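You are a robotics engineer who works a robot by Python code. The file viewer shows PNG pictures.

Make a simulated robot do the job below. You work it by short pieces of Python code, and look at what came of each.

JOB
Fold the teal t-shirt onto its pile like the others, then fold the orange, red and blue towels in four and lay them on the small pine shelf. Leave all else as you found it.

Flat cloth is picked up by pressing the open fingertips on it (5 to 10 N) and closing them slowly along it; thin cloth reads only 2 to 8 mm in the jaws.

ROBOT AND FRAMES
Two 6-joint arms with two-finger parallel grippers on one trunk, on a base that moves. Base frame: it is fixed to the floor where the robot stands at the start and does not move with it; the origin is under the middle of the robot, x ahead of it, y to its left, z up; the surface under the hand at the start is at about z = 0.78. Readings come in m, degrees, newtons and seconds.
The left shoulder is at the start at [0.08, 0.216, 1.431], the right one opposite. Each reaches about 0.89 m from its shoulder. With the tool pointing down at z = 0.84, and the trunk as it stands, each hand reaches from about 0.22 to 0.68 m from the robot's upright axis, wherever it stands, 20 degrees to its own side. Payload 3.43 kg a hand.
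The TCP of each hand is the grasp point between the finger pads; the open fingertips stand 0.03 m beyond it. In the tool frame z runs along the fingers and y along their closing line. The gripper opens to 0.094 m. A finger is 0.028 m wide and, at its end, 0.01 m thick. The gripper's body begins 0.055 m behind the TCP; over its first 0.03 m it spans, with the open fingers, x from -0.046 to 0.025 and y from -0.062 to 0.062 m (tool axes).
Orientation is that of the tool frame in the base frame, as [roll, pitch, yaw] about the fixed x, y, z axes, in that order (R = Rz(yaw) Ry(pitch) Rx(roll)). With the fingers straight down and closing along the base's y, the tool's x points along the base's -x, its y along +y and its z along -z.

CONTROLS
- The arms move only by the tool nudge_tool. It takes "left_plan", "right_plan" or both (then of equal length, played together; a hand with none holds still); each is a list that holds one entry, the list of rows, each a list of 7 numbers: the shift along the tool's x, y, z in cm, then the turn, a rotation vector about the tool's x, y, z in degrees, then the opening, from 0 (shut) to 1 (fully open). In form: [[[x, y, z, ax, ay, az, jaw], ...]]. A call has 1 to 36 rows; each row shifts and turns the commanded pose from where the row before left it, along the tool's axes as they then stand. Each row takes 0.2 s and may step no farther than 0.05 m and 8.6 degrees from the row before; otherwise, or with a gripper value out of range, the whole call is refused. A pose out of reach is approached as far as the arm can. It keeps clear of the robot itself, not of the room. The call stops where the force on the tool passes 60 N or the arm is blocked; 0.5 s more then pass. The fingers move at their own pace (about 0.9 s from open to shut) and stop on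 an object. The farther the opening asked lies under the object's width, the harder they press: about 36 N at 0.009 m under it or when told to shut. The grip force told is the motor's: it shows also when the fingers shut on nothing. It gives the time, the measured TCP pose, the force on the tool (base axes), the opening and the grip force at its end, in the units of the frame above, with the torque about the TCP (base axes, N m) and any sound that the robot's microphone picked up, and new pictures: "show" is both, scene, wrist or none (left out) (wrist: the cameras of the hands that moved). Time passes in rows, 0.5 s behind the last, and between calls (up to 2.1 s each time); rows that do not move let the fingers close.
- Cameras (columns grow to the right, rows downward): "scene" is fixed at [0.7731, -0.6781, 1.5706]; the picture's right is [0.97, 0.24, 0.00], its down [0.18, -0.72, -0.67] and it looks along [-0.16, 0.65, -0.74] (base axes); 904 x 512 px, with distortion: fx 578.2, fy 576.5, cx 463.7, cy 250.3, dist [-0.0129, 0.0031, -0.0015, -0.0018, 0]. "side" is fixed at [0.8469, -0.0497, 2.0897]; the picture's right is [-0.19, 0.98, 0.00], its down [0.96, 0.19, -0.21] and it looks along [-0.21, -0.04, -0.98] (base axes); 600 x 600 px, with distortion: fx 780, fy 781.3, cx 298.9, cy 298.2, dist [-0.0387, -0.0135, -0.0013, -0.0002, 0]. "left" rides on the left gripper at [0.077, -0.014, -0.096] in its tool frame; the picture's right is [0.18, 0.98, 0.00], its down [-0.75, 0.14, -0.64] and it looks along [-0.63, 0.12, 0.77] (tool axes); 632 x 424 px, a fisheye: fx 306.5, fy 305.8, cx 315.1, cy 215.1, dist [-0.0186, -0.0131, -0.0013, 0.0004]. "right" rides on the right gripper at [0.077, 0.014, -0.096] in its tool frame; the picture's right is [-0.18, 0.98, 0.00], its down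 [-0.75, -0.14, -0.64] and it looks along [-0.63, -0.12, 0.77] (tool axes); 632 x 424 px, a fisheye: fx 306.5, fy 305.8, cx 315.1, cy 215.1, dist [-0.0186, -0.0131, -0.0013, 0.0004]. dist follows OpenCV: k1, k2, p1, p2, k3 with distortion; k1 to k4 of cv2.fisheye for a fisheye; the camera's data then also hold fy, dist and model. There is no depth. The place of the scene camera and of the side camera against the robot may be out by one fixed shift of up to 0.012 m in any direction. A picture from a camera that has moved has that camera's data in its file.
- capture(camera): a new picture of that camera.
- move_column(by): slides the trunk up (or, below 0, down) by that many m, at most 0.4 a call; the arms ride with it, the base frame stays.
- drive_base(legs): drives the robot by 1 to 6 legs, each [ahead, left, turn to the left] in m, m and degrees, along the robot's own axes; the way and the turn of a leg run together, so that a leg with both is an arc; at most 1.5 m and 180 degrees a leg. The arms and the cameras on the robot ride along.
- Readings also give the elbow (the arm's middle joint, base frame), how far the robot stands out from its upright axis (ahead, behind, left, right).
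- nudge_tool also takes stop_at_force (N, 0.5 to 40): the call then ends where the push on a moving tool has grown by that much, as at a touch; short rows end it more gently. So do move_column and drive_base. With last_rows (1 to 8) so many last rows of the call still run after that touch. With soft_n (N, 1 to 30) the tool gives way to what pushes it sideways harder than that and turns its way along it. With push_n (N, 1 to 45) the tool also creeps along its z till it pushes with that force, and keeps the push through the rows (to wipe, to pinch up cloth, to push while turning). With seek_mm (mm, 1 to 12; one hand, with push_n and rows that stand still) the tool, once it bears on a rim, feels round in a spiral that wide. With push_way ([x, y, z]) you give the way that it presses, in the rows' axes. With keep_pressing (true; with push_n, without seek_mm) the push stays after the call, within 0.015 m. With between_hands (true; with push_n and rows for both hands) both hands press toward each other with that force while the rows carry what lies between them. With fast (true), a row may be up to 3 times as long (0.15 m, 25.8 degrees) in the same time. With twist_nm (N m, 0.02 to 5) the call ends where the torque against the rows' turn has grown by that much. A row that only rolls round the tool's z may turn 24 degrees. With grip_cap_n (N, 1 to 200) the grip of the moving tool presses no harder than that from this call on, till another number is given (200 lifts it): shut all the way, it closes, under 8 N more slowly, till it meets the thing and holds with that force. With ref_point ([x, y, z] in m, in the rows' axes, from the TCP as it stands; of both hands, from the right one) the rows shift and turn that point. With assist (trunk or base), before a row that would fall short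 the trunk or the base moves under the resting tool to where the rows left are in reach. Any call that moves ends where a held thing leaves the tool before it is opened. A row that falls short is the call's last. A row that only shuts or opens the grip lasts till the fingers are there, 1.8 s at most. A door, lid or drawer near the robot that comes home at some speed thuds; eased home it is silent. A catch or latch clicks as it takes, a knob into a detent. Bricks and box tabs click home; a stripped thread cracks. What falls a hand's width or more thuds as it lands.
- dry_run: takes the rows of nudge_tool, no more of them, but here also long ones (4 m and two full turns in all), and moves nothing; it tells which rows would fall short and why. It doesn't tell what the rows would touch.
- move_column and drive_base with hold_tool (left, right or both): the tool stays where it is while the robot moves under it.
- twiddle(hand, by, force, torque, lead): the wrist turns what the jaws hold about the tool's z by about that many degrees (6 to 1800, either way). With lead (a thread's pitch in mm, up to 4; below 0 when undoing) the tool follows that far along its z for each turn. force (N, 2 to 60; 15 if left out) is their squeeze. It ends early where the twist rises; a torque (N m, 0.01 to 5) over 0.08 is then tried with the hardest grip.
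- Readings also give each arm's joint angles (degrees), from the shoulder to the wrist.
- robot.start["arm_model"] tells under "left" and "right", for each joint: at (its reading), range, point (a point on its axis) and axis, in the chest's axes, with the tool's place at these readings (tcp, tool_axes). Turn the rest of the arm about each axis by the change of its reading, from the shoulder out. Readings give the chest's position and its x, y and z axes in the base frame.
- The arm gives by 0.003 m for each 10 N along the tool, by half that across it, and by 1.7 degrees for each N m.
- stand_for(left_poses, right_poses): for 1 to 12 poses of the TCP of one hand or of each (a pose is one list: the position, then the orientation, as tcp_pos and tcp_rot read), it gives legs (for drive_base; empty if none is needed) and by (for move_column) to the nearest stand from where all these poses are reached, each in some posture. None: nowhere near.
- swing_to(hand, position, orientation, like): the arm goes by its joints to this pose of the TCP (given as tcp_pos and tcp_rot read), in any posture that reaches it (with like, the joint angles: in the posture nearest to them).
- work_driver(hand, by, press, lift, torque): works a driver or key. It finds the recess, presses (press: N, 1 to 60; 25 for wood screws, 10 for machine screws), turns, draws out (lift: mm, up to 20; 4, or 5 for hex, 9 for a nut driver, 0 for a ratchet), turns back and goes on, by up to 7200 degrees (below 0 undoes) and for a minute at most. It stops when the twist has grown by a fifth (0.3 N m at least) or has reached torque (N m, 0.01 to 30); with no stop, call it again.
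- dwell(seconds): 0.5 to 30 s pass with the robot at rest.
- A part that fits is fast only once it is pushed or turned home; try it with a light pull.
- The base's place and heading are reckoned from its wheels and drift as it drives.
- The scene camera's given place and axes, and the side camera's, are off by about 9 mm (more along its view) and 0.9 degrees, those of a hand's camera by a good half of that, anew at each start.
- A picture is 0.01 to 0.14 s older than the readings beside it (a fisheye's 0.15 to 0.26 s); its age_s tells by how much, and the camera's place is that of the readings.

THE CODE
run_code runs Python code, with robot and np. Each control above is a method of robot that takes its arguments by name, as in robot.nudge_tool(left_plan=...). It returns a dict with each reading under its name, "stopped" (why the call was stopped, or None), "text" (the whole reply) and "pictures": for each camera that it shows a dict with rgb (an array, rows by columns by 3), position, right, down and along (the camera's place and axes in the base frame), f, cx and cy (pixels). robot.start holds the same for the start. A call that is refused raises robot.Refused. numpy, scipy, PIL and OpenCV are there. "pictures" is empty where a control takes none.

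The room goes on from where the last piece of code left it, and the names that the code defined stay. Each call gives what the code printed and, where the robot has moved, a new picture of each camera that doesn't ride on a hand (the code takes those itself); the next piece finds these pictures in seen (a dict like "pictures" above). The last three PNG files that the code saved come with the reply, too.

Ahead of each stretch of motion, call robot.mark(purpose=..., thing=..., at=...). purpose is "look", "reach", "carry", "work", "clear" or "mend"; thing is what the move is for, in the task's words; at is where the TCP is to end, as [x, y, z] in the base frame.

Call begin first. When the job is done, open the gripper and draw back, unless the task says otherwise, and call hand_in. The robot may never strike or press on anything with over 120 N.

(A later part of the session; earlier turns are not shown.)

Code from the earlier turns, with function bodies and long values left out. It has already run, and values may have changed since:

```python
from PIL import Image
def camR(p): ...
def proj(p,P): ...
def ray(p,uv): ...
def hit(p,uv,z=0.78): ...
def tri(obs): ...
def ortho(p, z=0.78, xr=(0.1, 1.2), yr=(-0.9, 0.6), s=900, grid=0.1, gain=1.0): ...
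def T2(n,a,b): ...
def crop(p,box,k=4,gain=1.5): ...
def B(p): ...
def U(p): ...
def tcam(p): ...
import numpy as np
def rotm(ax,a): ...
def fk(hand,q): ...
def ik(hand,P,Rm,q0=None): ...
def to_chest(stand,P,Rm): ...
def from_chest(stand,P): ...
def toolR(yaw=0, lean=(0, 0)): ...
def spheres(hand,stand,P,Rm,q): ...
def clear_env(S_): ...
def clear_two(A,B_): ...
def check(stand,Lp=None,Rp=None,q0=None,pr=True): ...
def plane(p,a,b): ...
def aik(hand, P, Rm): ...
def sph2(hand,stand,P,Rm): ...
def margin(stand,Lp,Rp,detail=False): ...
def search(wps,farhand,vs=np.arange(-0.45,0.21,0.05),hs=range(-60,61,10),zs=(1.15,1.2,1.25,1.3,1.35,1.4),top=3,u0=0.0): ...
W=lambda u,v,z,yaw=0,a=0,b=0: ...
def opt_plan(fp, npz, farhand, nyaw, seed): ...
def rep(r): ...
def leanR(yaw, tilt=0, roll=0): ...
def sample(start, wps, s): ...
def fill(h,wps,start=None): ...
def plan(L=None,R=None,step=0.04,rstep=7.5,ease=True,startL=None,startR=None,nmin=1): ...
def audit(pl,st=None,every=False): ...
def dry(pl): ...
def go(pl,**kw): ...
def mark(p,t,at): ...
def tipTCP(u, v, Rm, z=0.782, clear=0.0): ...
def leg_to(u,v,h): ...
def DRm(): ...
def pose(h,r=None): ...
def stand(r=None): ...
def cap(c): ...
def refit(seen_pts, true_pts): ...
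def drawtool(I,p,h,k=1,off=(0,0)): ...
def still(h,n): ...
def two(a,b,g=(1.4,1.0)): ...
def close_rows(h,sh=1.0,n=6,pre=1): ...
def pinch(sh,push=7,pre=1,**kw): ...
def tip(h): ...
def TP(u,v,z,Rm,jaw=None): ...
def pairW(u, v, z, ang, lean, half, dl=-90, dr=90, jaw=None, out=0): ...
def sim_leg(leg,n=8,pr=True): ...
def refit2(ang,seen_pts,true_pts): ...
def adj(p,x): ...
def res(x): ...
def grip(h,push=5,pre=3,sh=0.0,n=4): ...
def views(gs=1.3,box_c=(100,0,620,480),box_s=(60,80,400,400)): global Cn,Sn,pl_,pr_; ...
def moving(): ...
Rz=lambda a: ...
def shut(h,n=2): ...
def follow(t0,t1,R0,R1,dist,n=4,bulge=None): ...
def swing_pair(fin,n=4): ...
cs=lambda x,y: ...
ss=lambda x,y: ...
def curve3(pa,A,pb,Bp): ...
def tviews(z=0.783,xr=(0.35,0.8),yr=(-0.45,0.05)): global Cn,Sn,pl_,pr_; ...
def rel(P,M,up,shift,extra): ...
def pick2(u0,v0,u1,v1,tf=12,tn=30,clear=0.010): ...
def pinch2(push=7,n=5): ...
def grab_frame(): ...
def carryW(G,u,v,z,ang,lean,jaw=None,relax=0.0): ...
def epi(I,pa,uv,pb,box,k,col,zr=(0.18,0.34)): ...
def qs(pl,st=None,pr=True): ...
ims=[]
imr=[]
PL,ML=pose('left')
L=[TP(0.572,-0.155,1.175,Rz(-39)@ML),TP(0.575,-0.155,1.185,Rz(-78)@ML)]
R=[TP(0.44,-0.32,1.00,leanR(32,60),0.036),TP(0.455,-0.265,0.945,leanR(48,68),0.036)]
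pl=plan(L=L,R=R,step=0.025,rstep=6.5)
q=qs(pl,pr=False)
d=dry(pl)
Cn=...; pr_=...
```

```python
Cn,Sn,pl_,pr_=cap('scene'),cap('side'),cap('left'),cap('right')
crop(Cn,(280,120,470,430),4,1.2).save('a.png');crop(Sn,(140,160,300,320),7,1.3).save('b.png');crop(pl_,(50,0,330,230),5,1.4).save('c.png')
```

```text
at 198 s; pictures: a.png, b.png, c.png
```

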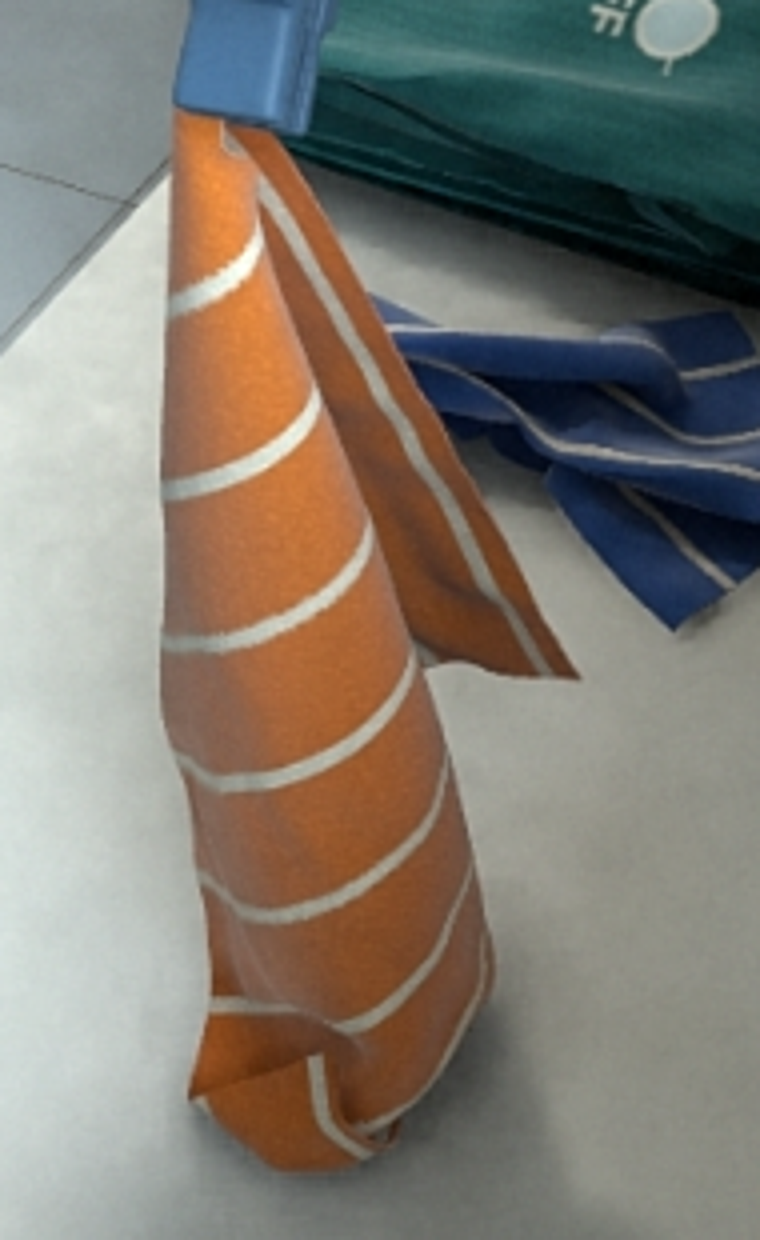

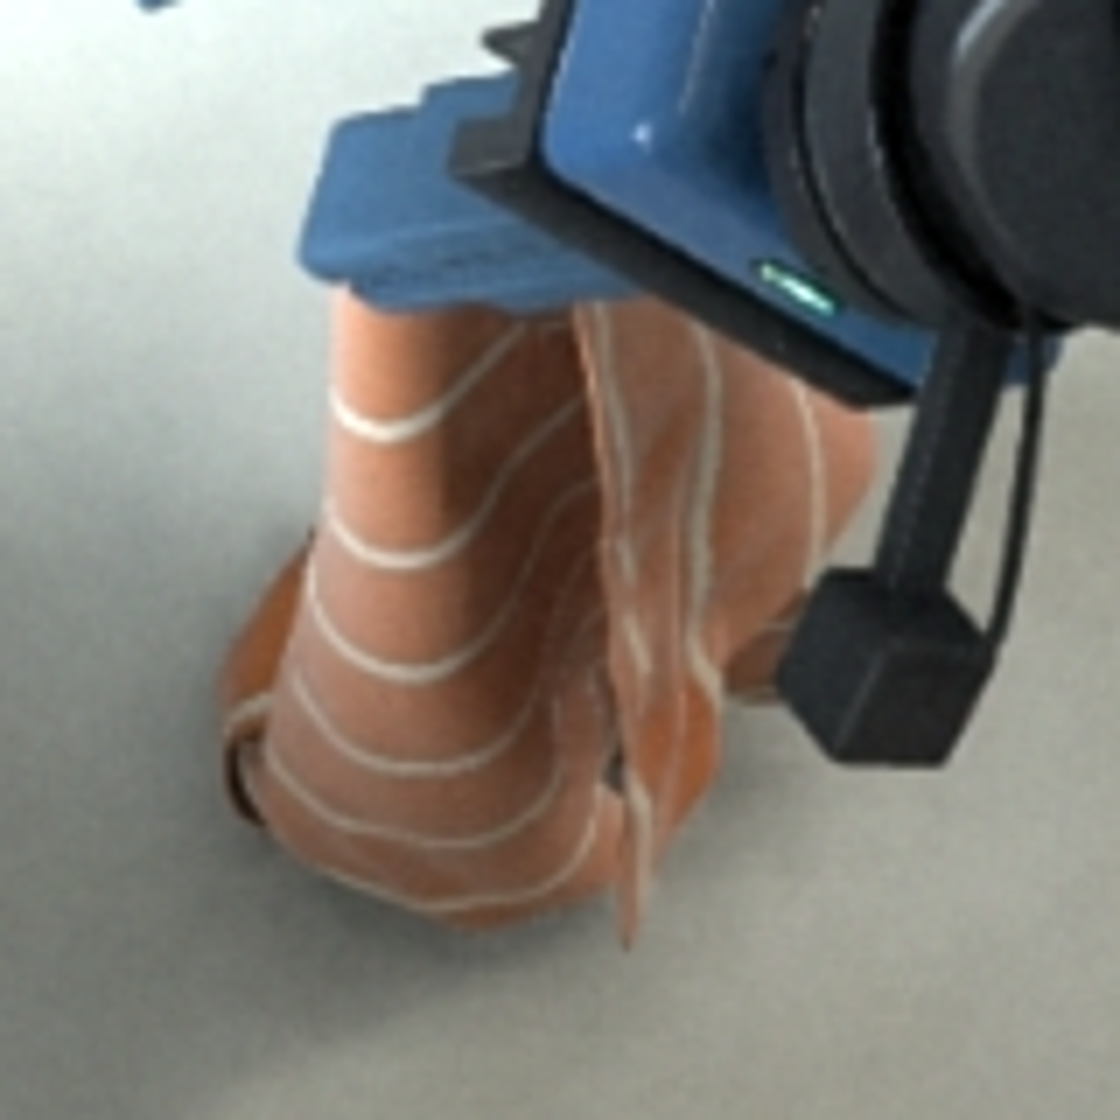

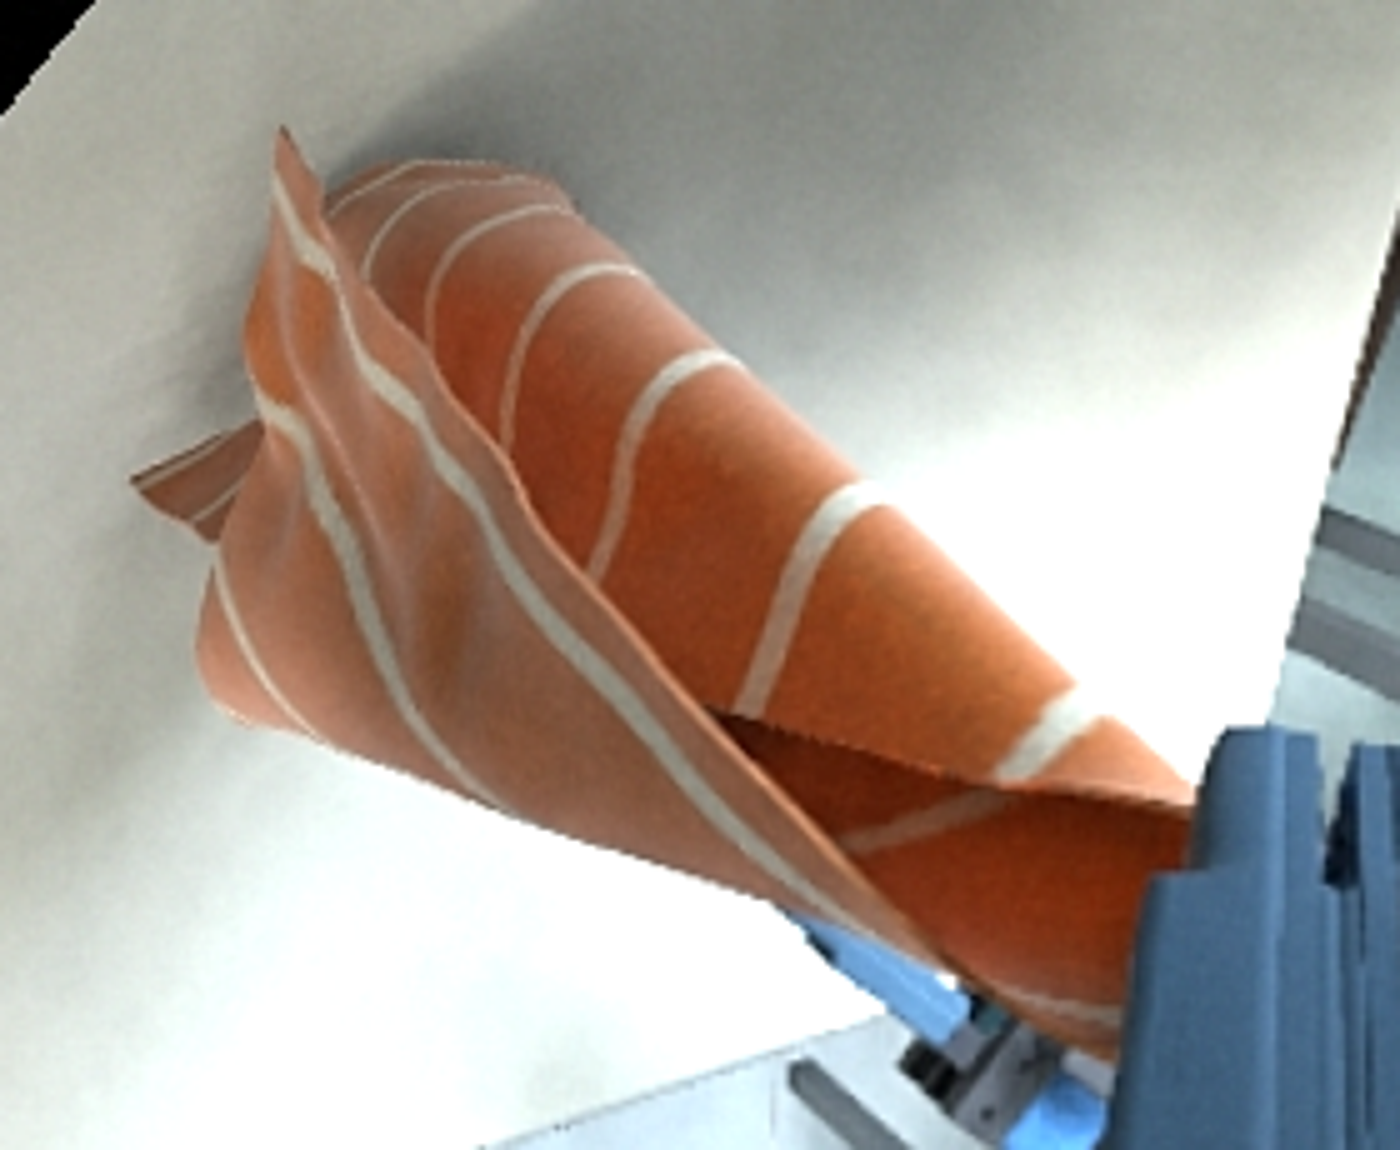

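```python
L=[TP(0.578,-0.158,1.18,toolR(-178,(34,-22))),TP(0.58,-0.16,1.178,toolR(-180,(55,10)))]
pl=plan(L=L,step=0.025,rstep=6.0)
q=qs(pl);audit(pl);d=dry(pl)
if 'every row' in d['text']:
    mark('mend','orange towel',pl['left']['P'][-1]);go(pl)
    Cn,Sn,pl_,pr_=cap('scene'),cap('side'),cap('left'),cap('right')
    crop(Cn,(130,100,480,480),3,1.2).save('a.png');crop(Sn,(60,60,320,340),4,1.2).save('b.png');two(pl_,pr_,(1.2,1.2)).save('c.png')
```

```text
left
[[  -6   29   93   47 -101 -149    0]
 [  -6   29   95   44 -101 -149    0]
 [  -8   27   98   39 -100 -150    0]
 [ -10   26  102   34  -99 -151    0]
 [ -12   25  104   28  -98 -152    0]
 [ -14   24  107   22  -96 -153    0]
 [ -16   22  109   16  -95 -154    0]
 [ -19   21  111   10  -93 -155    0]
 [ -21   20  112    4  -91 -155    0]
 [ -24   20  112   -3  -90 -156    0]
 [ -27   19  112  -10  -88 -155    0]
 [ -30   18  111  -17  -86 -155    0]
 [ -32   18  110  -24  -85 -154    0]
 [ -35   17  109  -31  -83 -153    0]
 [ -37   17  107  -36  -82 -152    0]
 [ -38   17  106  -38  -81 -152    0]]
rows 15 tightest [((0.029, 0), 'rightcol'), ((0.036, 15), 'leftcol'), ((0.047, 0), 'leftj6'), ((0.112, 11), 'righttable')]
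DRY every row is in reach
t=202.9 stop=None stand=[-0.031, -0.151, 0.057, 1.5]
  l uvz=[0.5556, -0.1643, 1.1942] yaw=-175 lean=(56,15) F=[-0.8, -1.5, -1.7] w=0.0016 g=36 q=[-38, 17, 0, 106, -39, -81, -152]
  r uvz=[0.4369, -0.2854, 0.957] yaw=48 lean=(59,61) F=[-0.6, -1.6, -0.9] w=0.0363 g=0 q=[13, -11, 0, 89, 71, -59, -91]
  left joints allow a turn about the tool's z of: [20.0, -320.0]
at 203 s; pictures: scene, side, a.png, b.png, c.png
```

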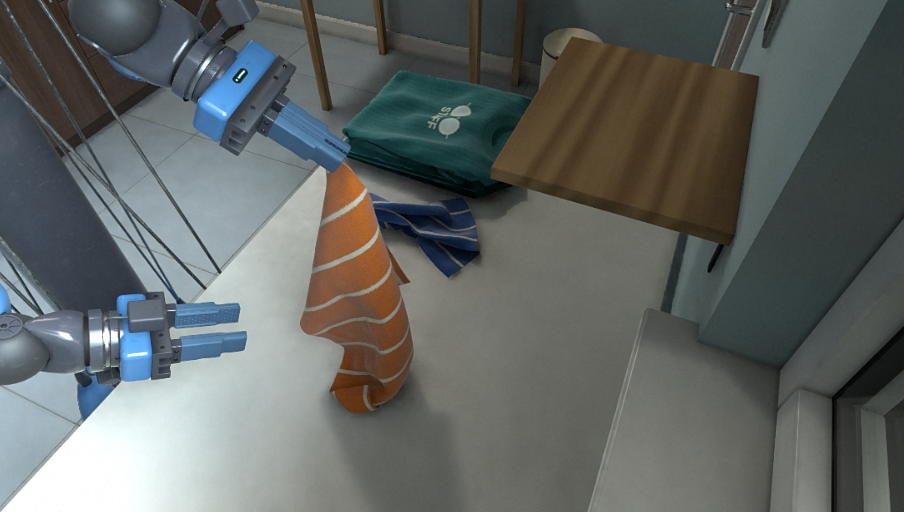

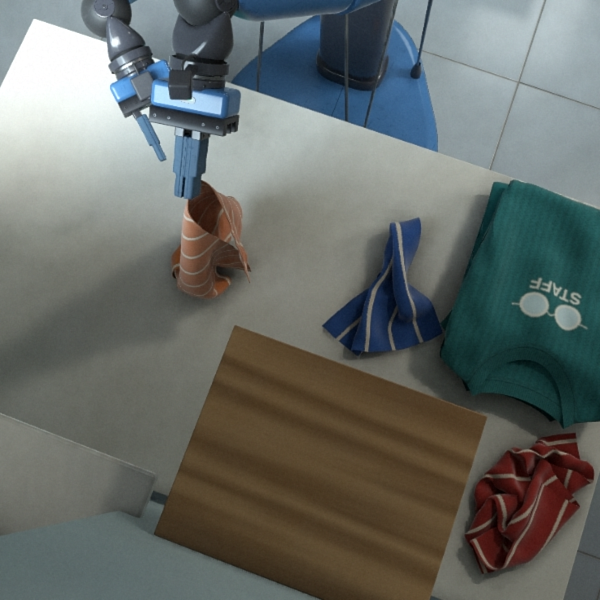

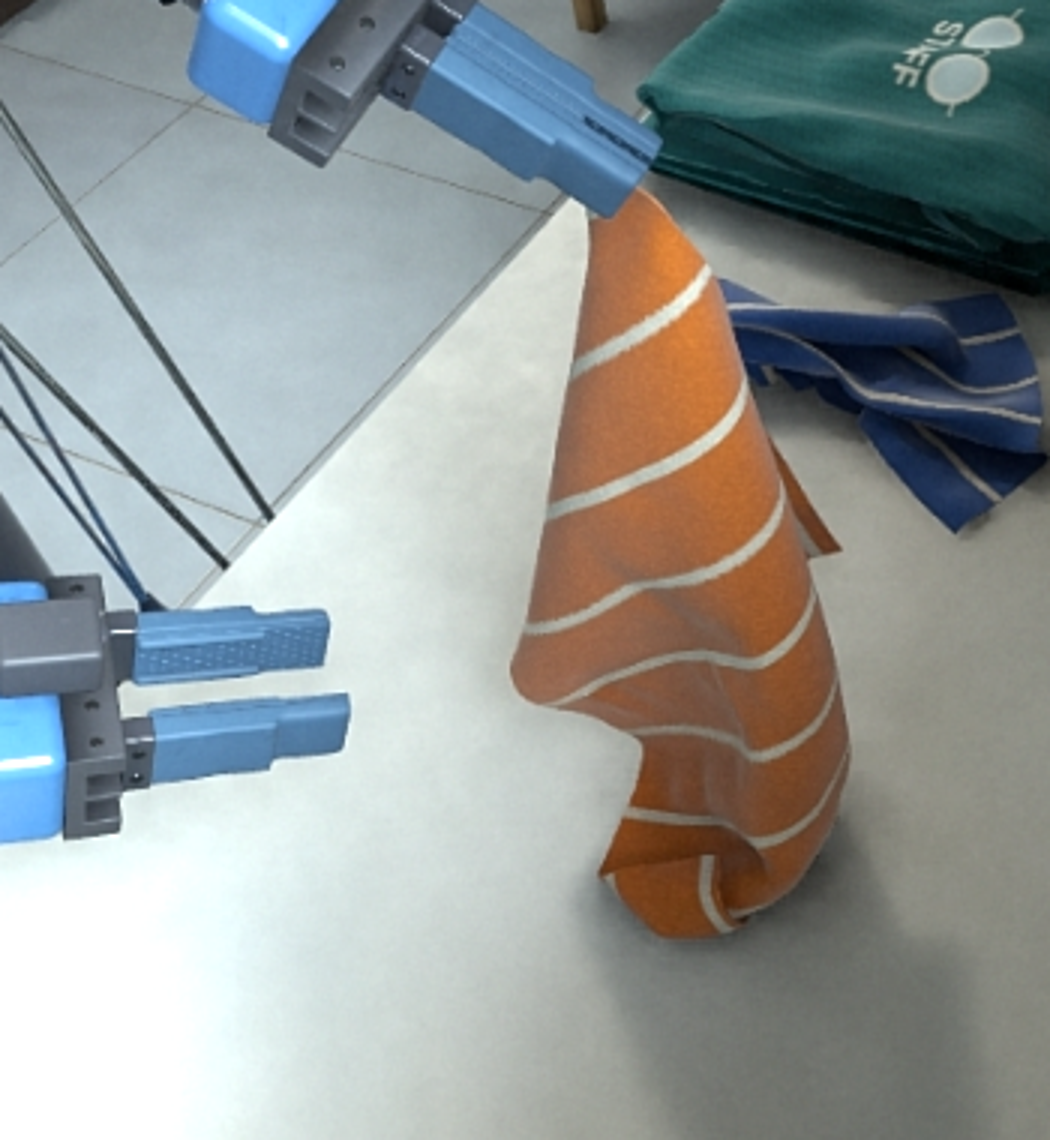

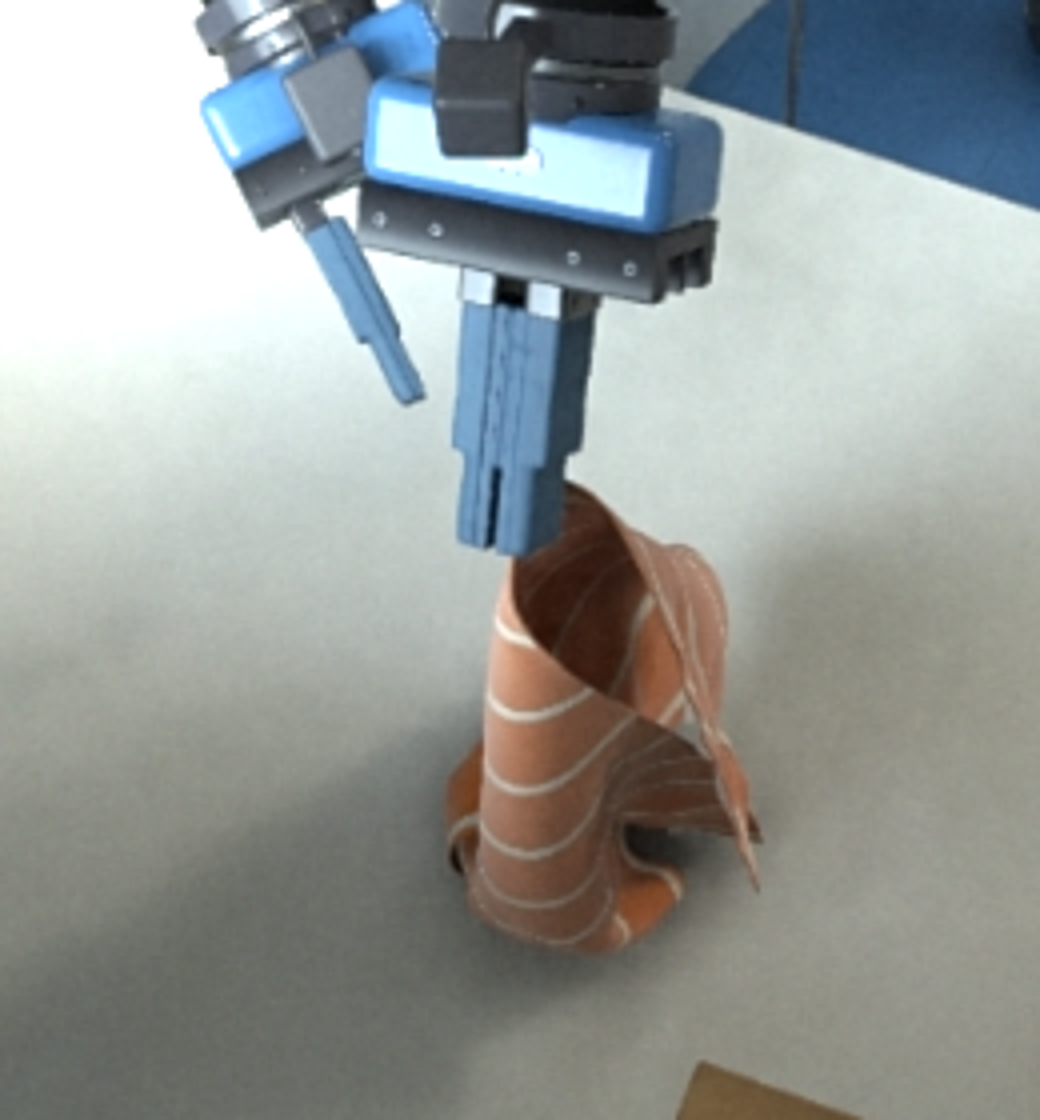

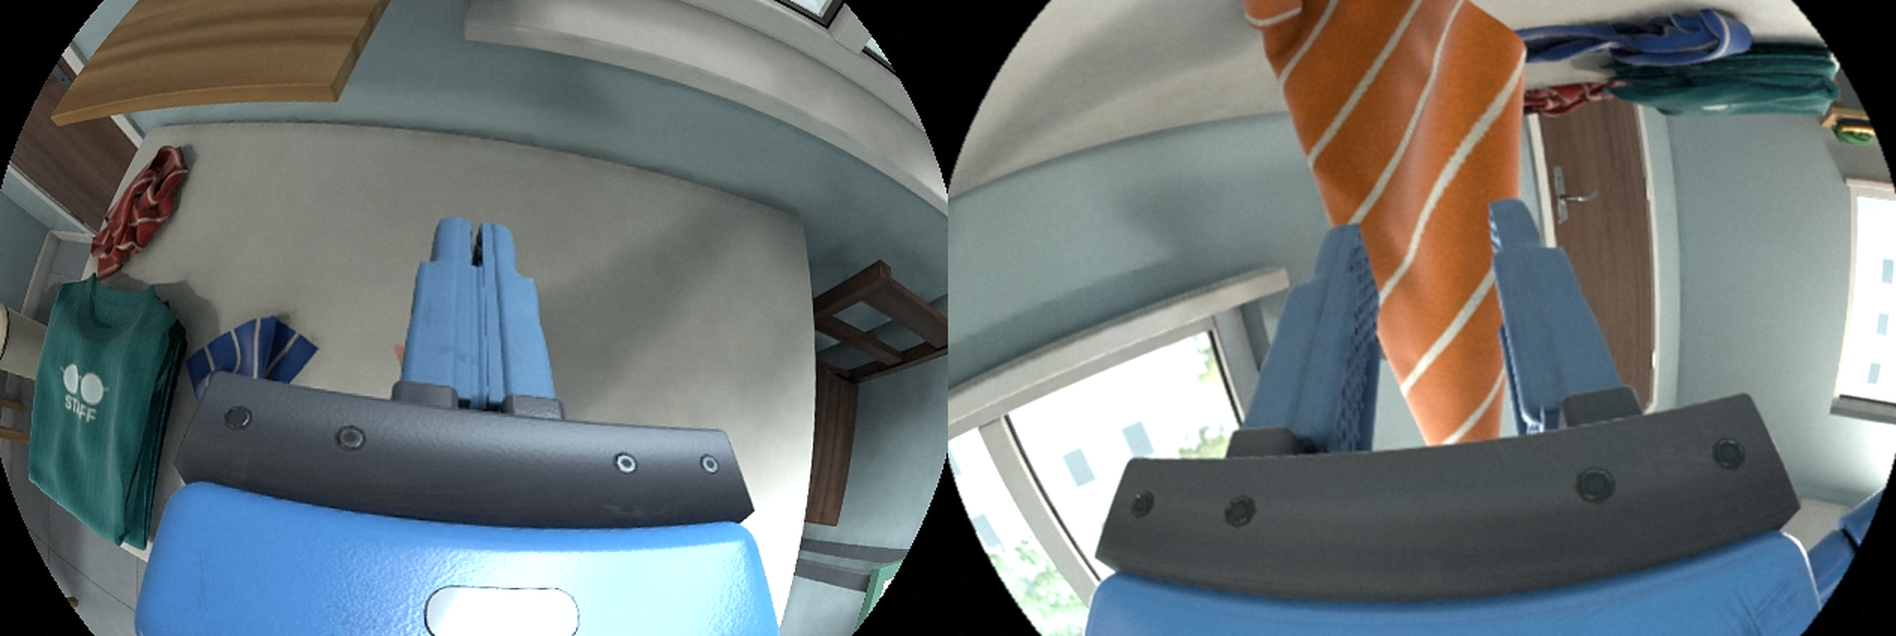

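```python
L=[TP(0.575,-0.16,1.27,toolR(-160,(54,4))),TP(0.57,-0.16,1.30,toolR(-105,(54,0))),TP(0.57,-0.16,1.30,toolR(-45,(54,4))),TP(0.572,-0.16,1.275,toolR(0,(50,8))),TP(0.575,-0.16,1.20,toolR(8,(45,10)))]
pl=plan(L=L,step=0.03,rstep=7.8)
q=qs(pl);audit(pl);d=dry(pl)
```

```text
left
[[ -38   17  106  -39  -81 -151    0]
 [ -37   18  108  -37  -83 -151    0]
 [ -37   20  111  -35  -87 -148    0]
 [ -36   23  114  -33  -91 -145    0]
 [ -35   24  116  -31  -93 -140    0]
 [ -35   25  117  -31  -94 -133    0]
 [ -35   26  118  -30  -95 -126    0]
 [ -35   26  118  -29  -96 -119    0]
 [ -35   26  119  -29  -97 -111    0]
 [ -35   27  119  -28  -97 -104    0]
 [ -34   27  120  -28  -97  -97    0]
 [ -34   27  120  -27  -97  -89    0]
 [ -34   27  120  -28  -97  -82    0]
 [ -35   27  120  -28  -97  -74    0]
 [ -35   27  120  -29  -97  -66    0]
 [ -35   27  120  -30  -97  -58    0]
 [ -35   27  119  -30  -97  -51    0]
 [ -36   27  119  -31  -97  -43    0]
 [ -36   27  119  -31  -98  -35    0]
 [ -36   27  118  -32  -98  -27    0]
 [ -36   28  118  -33  -98  -20    0]
 [ -36   28  117  -33  -99  -12    0]
 [ -36   28  116  -34  -99   -4    0]
 [ -37   28  115  -34  -99    4    0]
 [ -37   28  115  -34  -99   13    0]
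 [ -36   27  113  -34  -99   20    0]
 [ -36   26  110  -33  -98   25    0]
 [ -36   24  108  -33  -96   29    0]
 [ -36   24  107  -33  -95   30    0]]
rows 28 tightest [((0.029, 0), 'rightcol'), ((0.036, 0), 'leftcol'), ((0.058, 23), 'leftj6'), ((0.112, 0), 'righttable')]
DRY every row is in reach
at 204 s; pictures: scene, side
```

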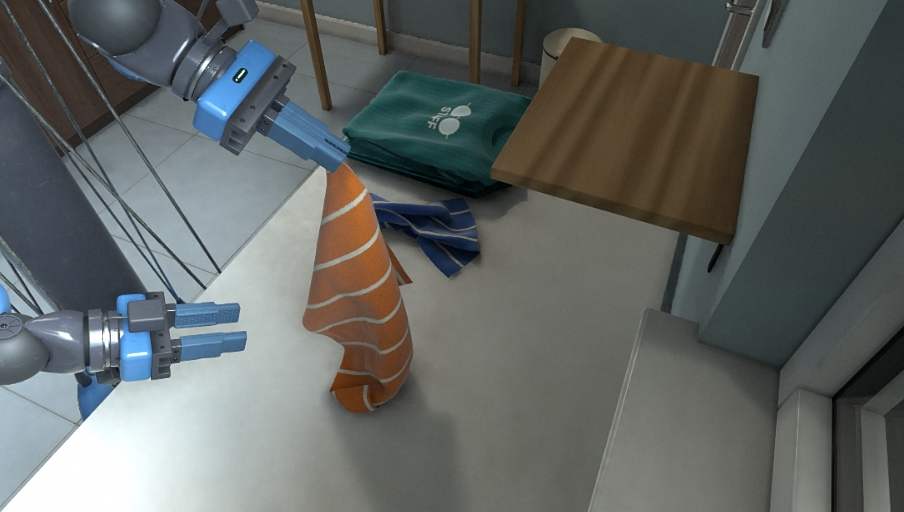

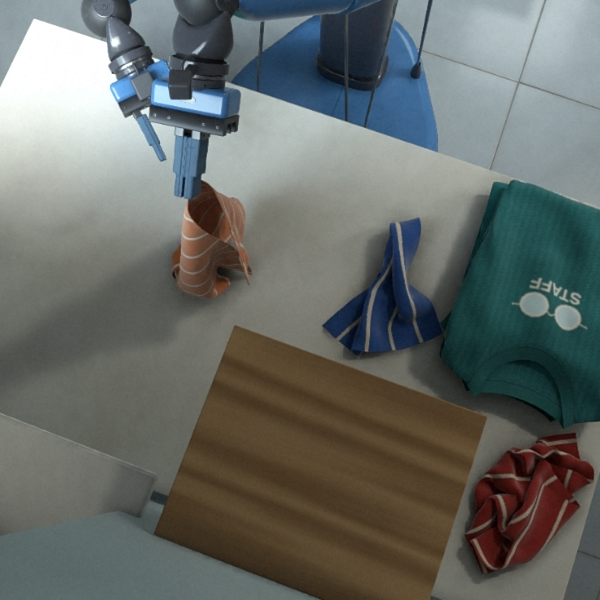

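```python
mark('mend','orange towel',pl['left']['P'][-1]);go(pl)
Cn,Sn,pl_,pr_=cap('scene'),cap('side'),cap('left'),cap('right')
crop(Cn,(130,100,480,480),3,1.2).save('a.png');crop(Sn,(60,60,320,340),4,1.2).save('b.png');two(pl_,pr_,(1.2,1.2)).save('c.png')
```

```text
t=209.9 stop=None stand=[-0.031, -0.151, 0.052, 1.5]
  l uvz=[0.5542, -0.1649, 1.2207] yaw=9 lean=(45,13) F=[0.2, -0.7, -2.7] w=0.0016 g=36 q=[-36, 24, 0, 107, -33, -95, 30]
  r uvz=[0.437, -0.2854, 0.957] yaw=48 lean=(59,61) F=[-0.5, -1.7, -1.0] w=0.0363 g=0 q=[13, -11, 0, 89, 71, -59, -91]
  left joints allow a turn about the tool's z of: [200.0, -140.0]
at 210 s; pictures: scene, side, a.png, b.png, c.png
```

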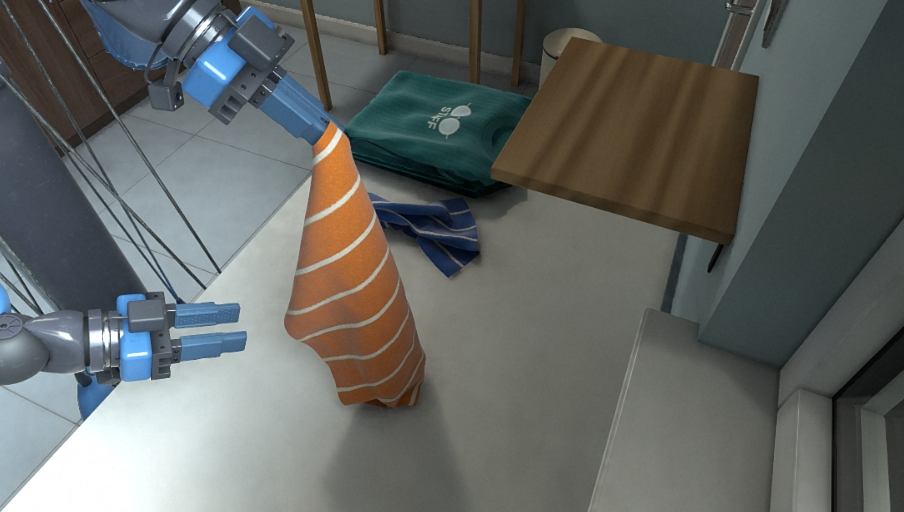

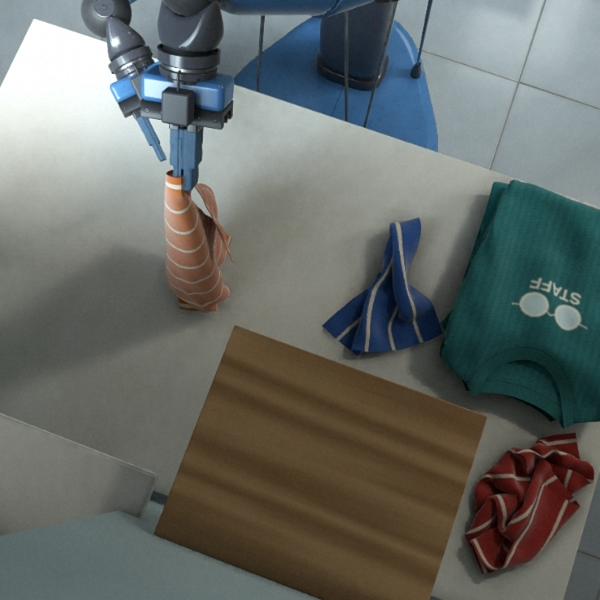

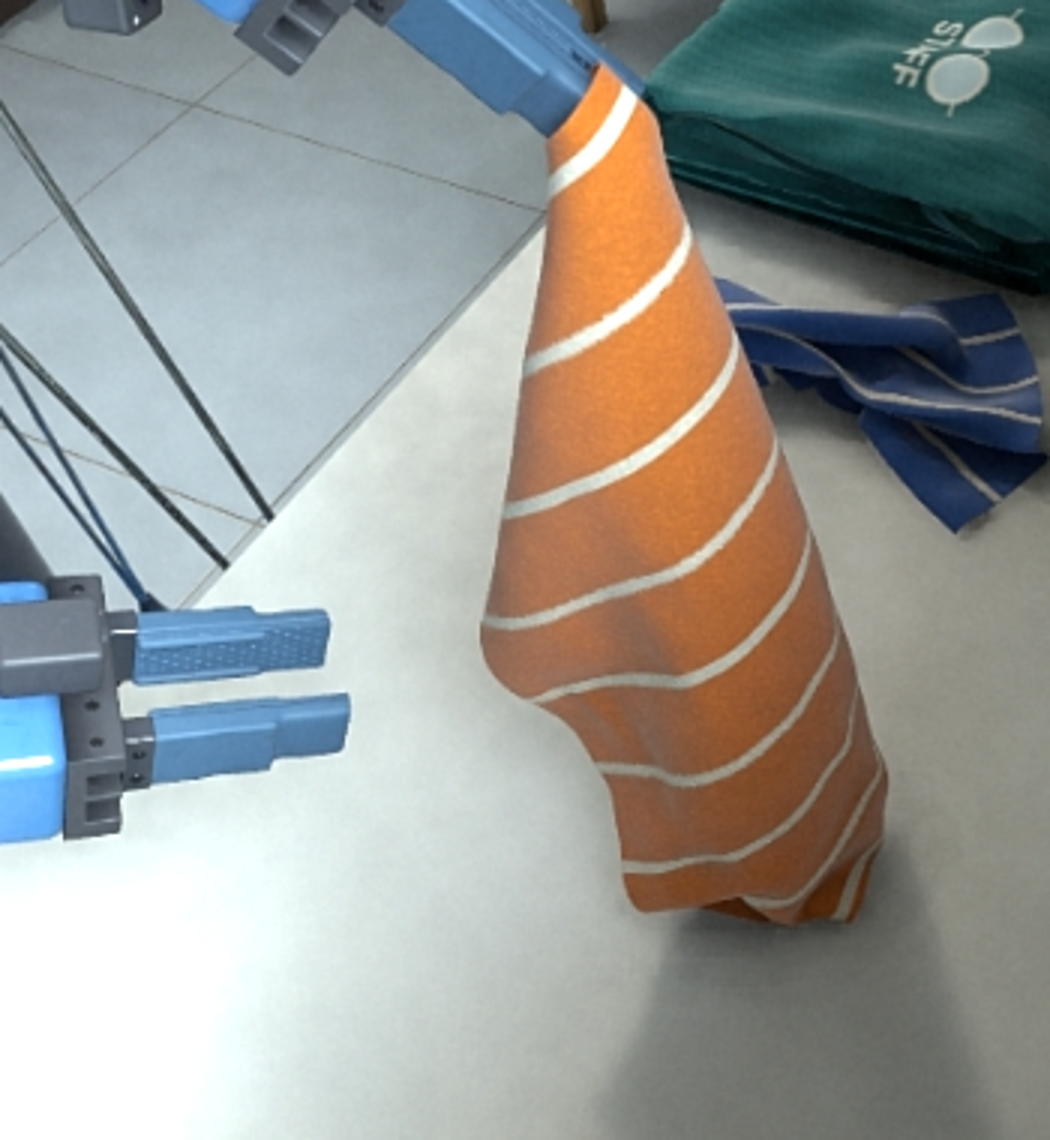

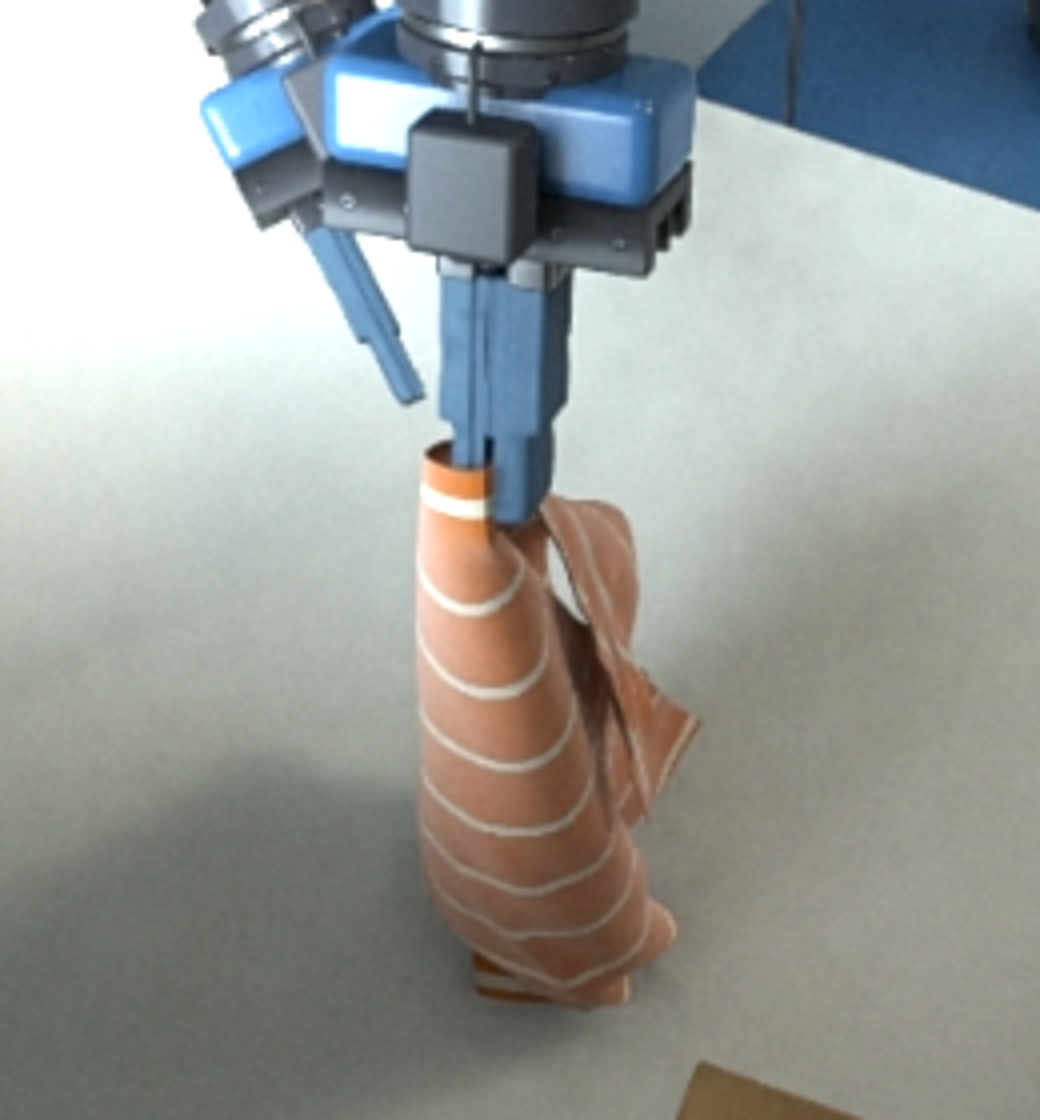

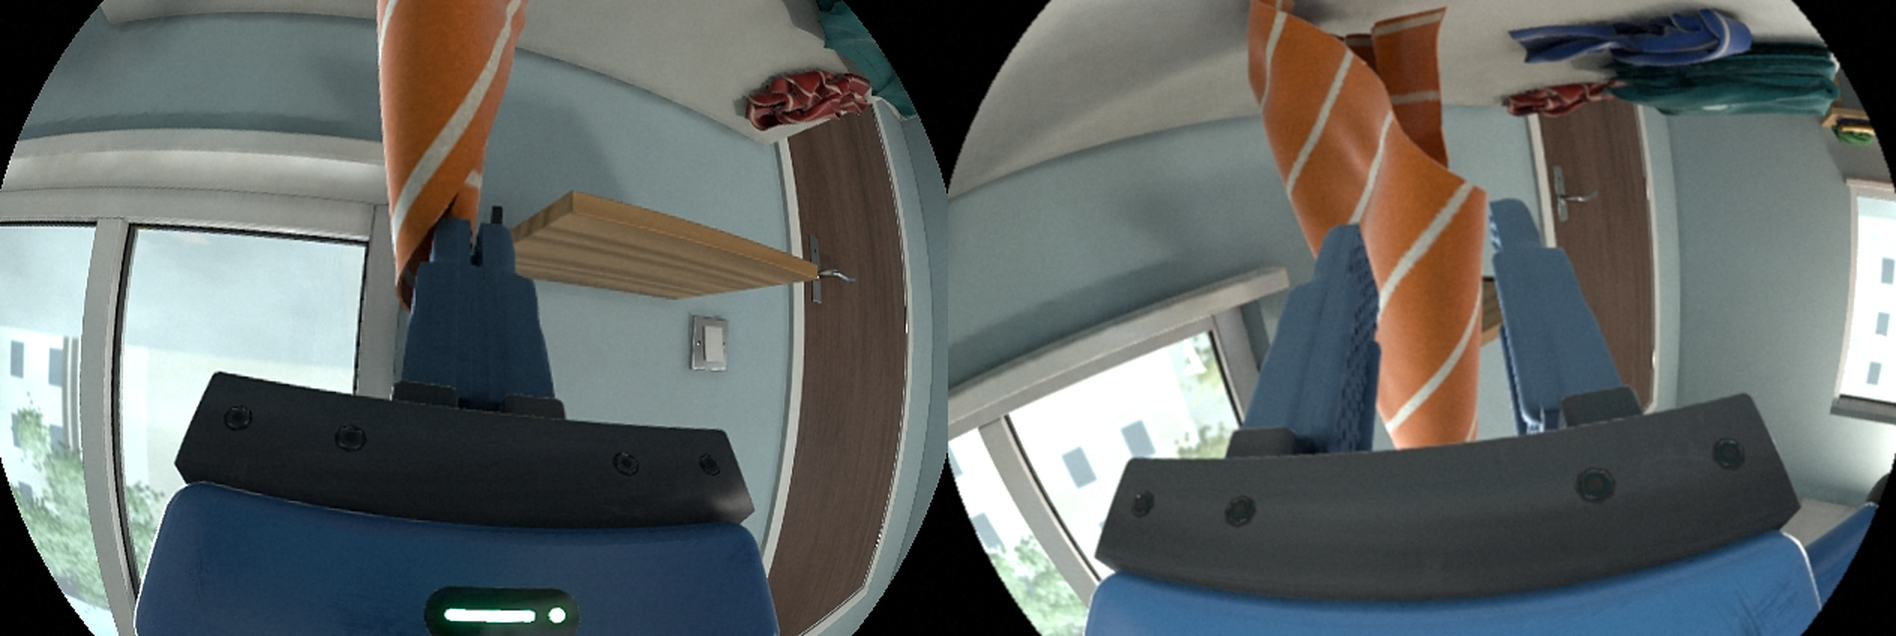

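```python
print(hit(Sn,(223,265.5),0.935))
def Lq(point,rel,lean): return Rz(point)@toolR(rel,(lean,0))
L=[TP(0.56,-0.158,1.275,Lq(2,-8,55)),TP(0.525,-0.15,1.30,Lq(-28,-40,62)),TP(0.48,-0.14,1.30,Lq(-62,-65,65)),TP(0.455,-0.135,1.28,Lq(-86,-78,63)),TP(0.452,-0.134,1.195,Lq(-90,-80,56))]
R=[TP(0.445,-0.30,0.95,leanR(55,66),0.036),TP(0.45,-0.33,0.955,leanR(66,63),0.036),TP(0.47,-0.34,0.96,leanR(80,60),0.036),TP(0.495,-0.325,0.965,leanR(92,58),0.036),TP(0.51,-0.30,0.97,leanR(100,56),0.036)]
pl=plan(L=L,R=R,step=0.03,rstep=7.8)
q=qs(pl,pr=False);print(np.hstack([q['left'],q['right']]).round().astype(int)[::2]);audit(pl);d=dry(pl)
for yaw,tilt in((100,55),(115,55),(130,50),(115,65)):
    print(yaw,tilt,margin(stand(),L[-1][:2],TP(0.50,-0.145,0.94,leanR(yaw,tilt))[:2],True))
```

```text
[ 0.59764412 -0.1326277   0.935     ]
[[ -36   24  107  -33  -95   30    0   13  -11   89   71  -59  -91    0]
 [ -36   24  114  -32  -95   21    0   18  -10   89   69  -67  -93    0]
 [ -35   21  123  -27  -92    7    0   23   -7   88   67  -76  -94    0]
 [ -32   18  128  -19  -88   -8    0   24   -5   86   66  -81  -95    0]
 [ -28   15  133   -8  -87  -24    0   26   -2   84   64  -85  -96    0]
 [ -23   14  135    3  -87  -40    0   26    0   82   63  -88  -97    0]
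 [ -17   12  137   18  -86  -56    0   26    3   80   62  -92  -99    0]
 [ -10   11  136   33  -88  -72    0   26    7   76   60  -95 -101    0]
 [  -5   12  134   46  -92  -87    0   25   10   73   59  -97 -102    0]
 [  -1   15  130   57  -98 -100    0   23   15   68   57 -100 -105    0]
 [   1   18  124   66 -104 -113    0   21   19   62   55 -101 -108    0]
 [   1   19  118   67 -110 -126    0   17   25   55   53 -103 -111    0]
 [   0   16  114   63 -110 -135    0   15   28   51   51 -103 -113    0]]
rows 25 tightest [((0.004, 22), 'leftj6'), ((0.029, 0), 'rightcol'), ((0.035, 25), 'rightreach'), ((0.038, 23), 'rightj6'), ((0.039, 0), 'leftcol')]
DRY every row is in reach
100 55 [(0.007, 'leftj6'), (0.037, 'rightreach'), (0.075, 'leftcol')]
115 55 [(-0.001, 'rightreach'), (0.007, 'leftj6'), (0.075, 'leftcol')]
130 50 [(-0.022, 'rightreach'), (0.007, 'leftj6'), (0.064, 'rightj6')]
115 65 [(-0.029, 'rightreach'), (0.007, 'leftj6'), (0.062, 'rightj6')]
at 212 s; pictures: scene, side
```

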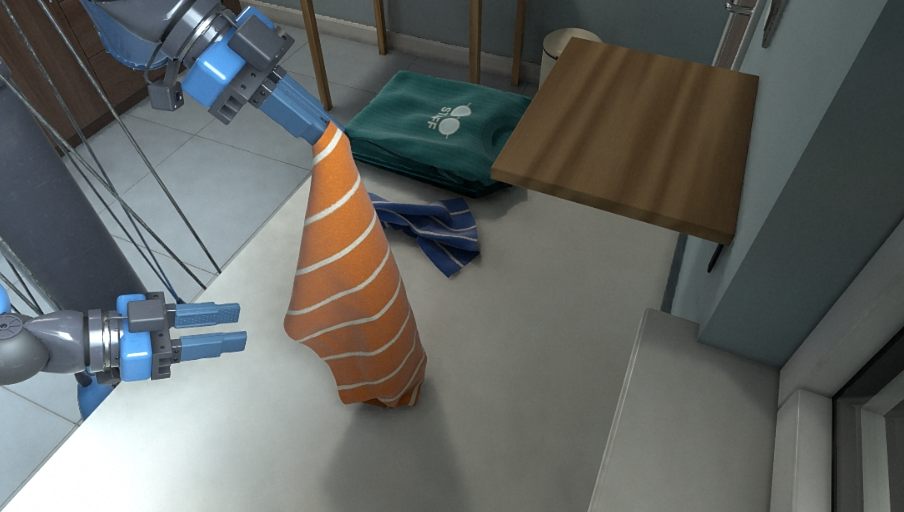

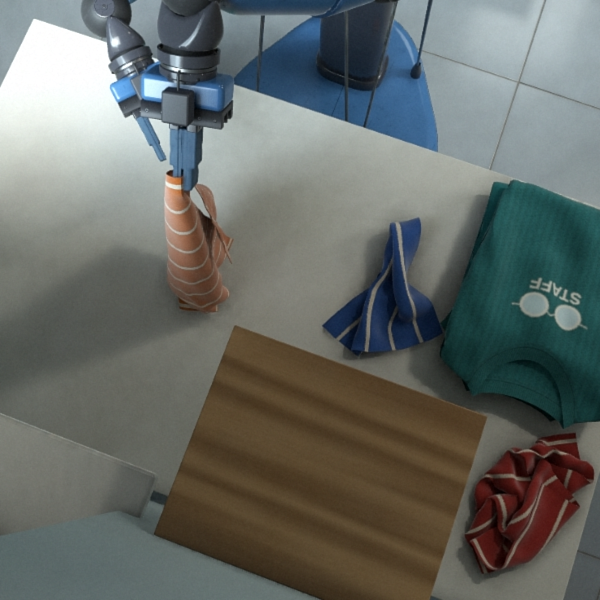

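```python
L=[TP(0.56,-0.162,1.275,Lq(2,-8,55)),TP(0.52,-0.168,1.30,Lq(-30,-40,62)),TP(0.47,-0.175,1.30,Lq(-66,-65,65)),TP(0.437,-0.18,1.28,Lq(-91,-80,63)),TP(0.435,-0.18,1.195,Lq(-95,-82,57))]
R=[TP(0.445,-0.31,0.95,leanR(55,66),0.036),TP(0.445,-0.35,0.955,leanR(64,63),0.036),TP(0.455,-0.375,0.96,leanR(76,60),0.036),TP(0.47,-0.365,0.965,leanR(86,58),0.036),TP(0.48,-0.34,0.97,leanR(92,57),0.036)]
pl=plan(L=L,R=R,step=0.03,rstep=7.8);audit(pl);d=dry(pl)
if 'every row' in d['text']:
    mark('mend','orange towel',pl['left']['P'][-1]);go(pl)
    Cn,Sn,pl_,pr_=cap('scene'),cap('side'),cap('left'),cap('right')
    crop(Cn,(80,60,430,440),3,1.1).save('a.png');crop(Sn,(60,0,320,280),4,1.1).save('b.png');two(pl_,pr_,(1.2,1.2)).save('c.png')
```

```text
rows 25 tightest [((0.01, 22), 'leftj6'), ((0.028, 24), 'rightj6'), ((0.029, 0), 'rightcol'), ((0.038, 3), 'leftcol'), ((0.042, 12), 'leftel')]
DRY every row is in reach
t=218.0 stop=None stand=[-0.03, -0.151, 0.052, 1.5]
  l uvz=[0.4372, -0.1552, 1.2116] yaw=-170 lean=(-8,-57) F=[-0.7, -3.1, 3.5] w=0.0016 g=36 q=[-7, 15, 0, 112, 62, -108, -139]
  r uvz=[0.4803, -0.3654, 0.9857] yaw=92 lean=(-2,57) F=[-1.0, -1.7, -0.5] w=0.0363 g=0 q=[22, 20, 0, 64, 53, -105, -109]
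  left joints allow a turn about the tool's z of: [30.0, -310.0]
  right joints allow a turn about the tool's z of: [280.0, -60.0]
at 218 s; pictures: scene, side, a.png, b.png, c.png
```

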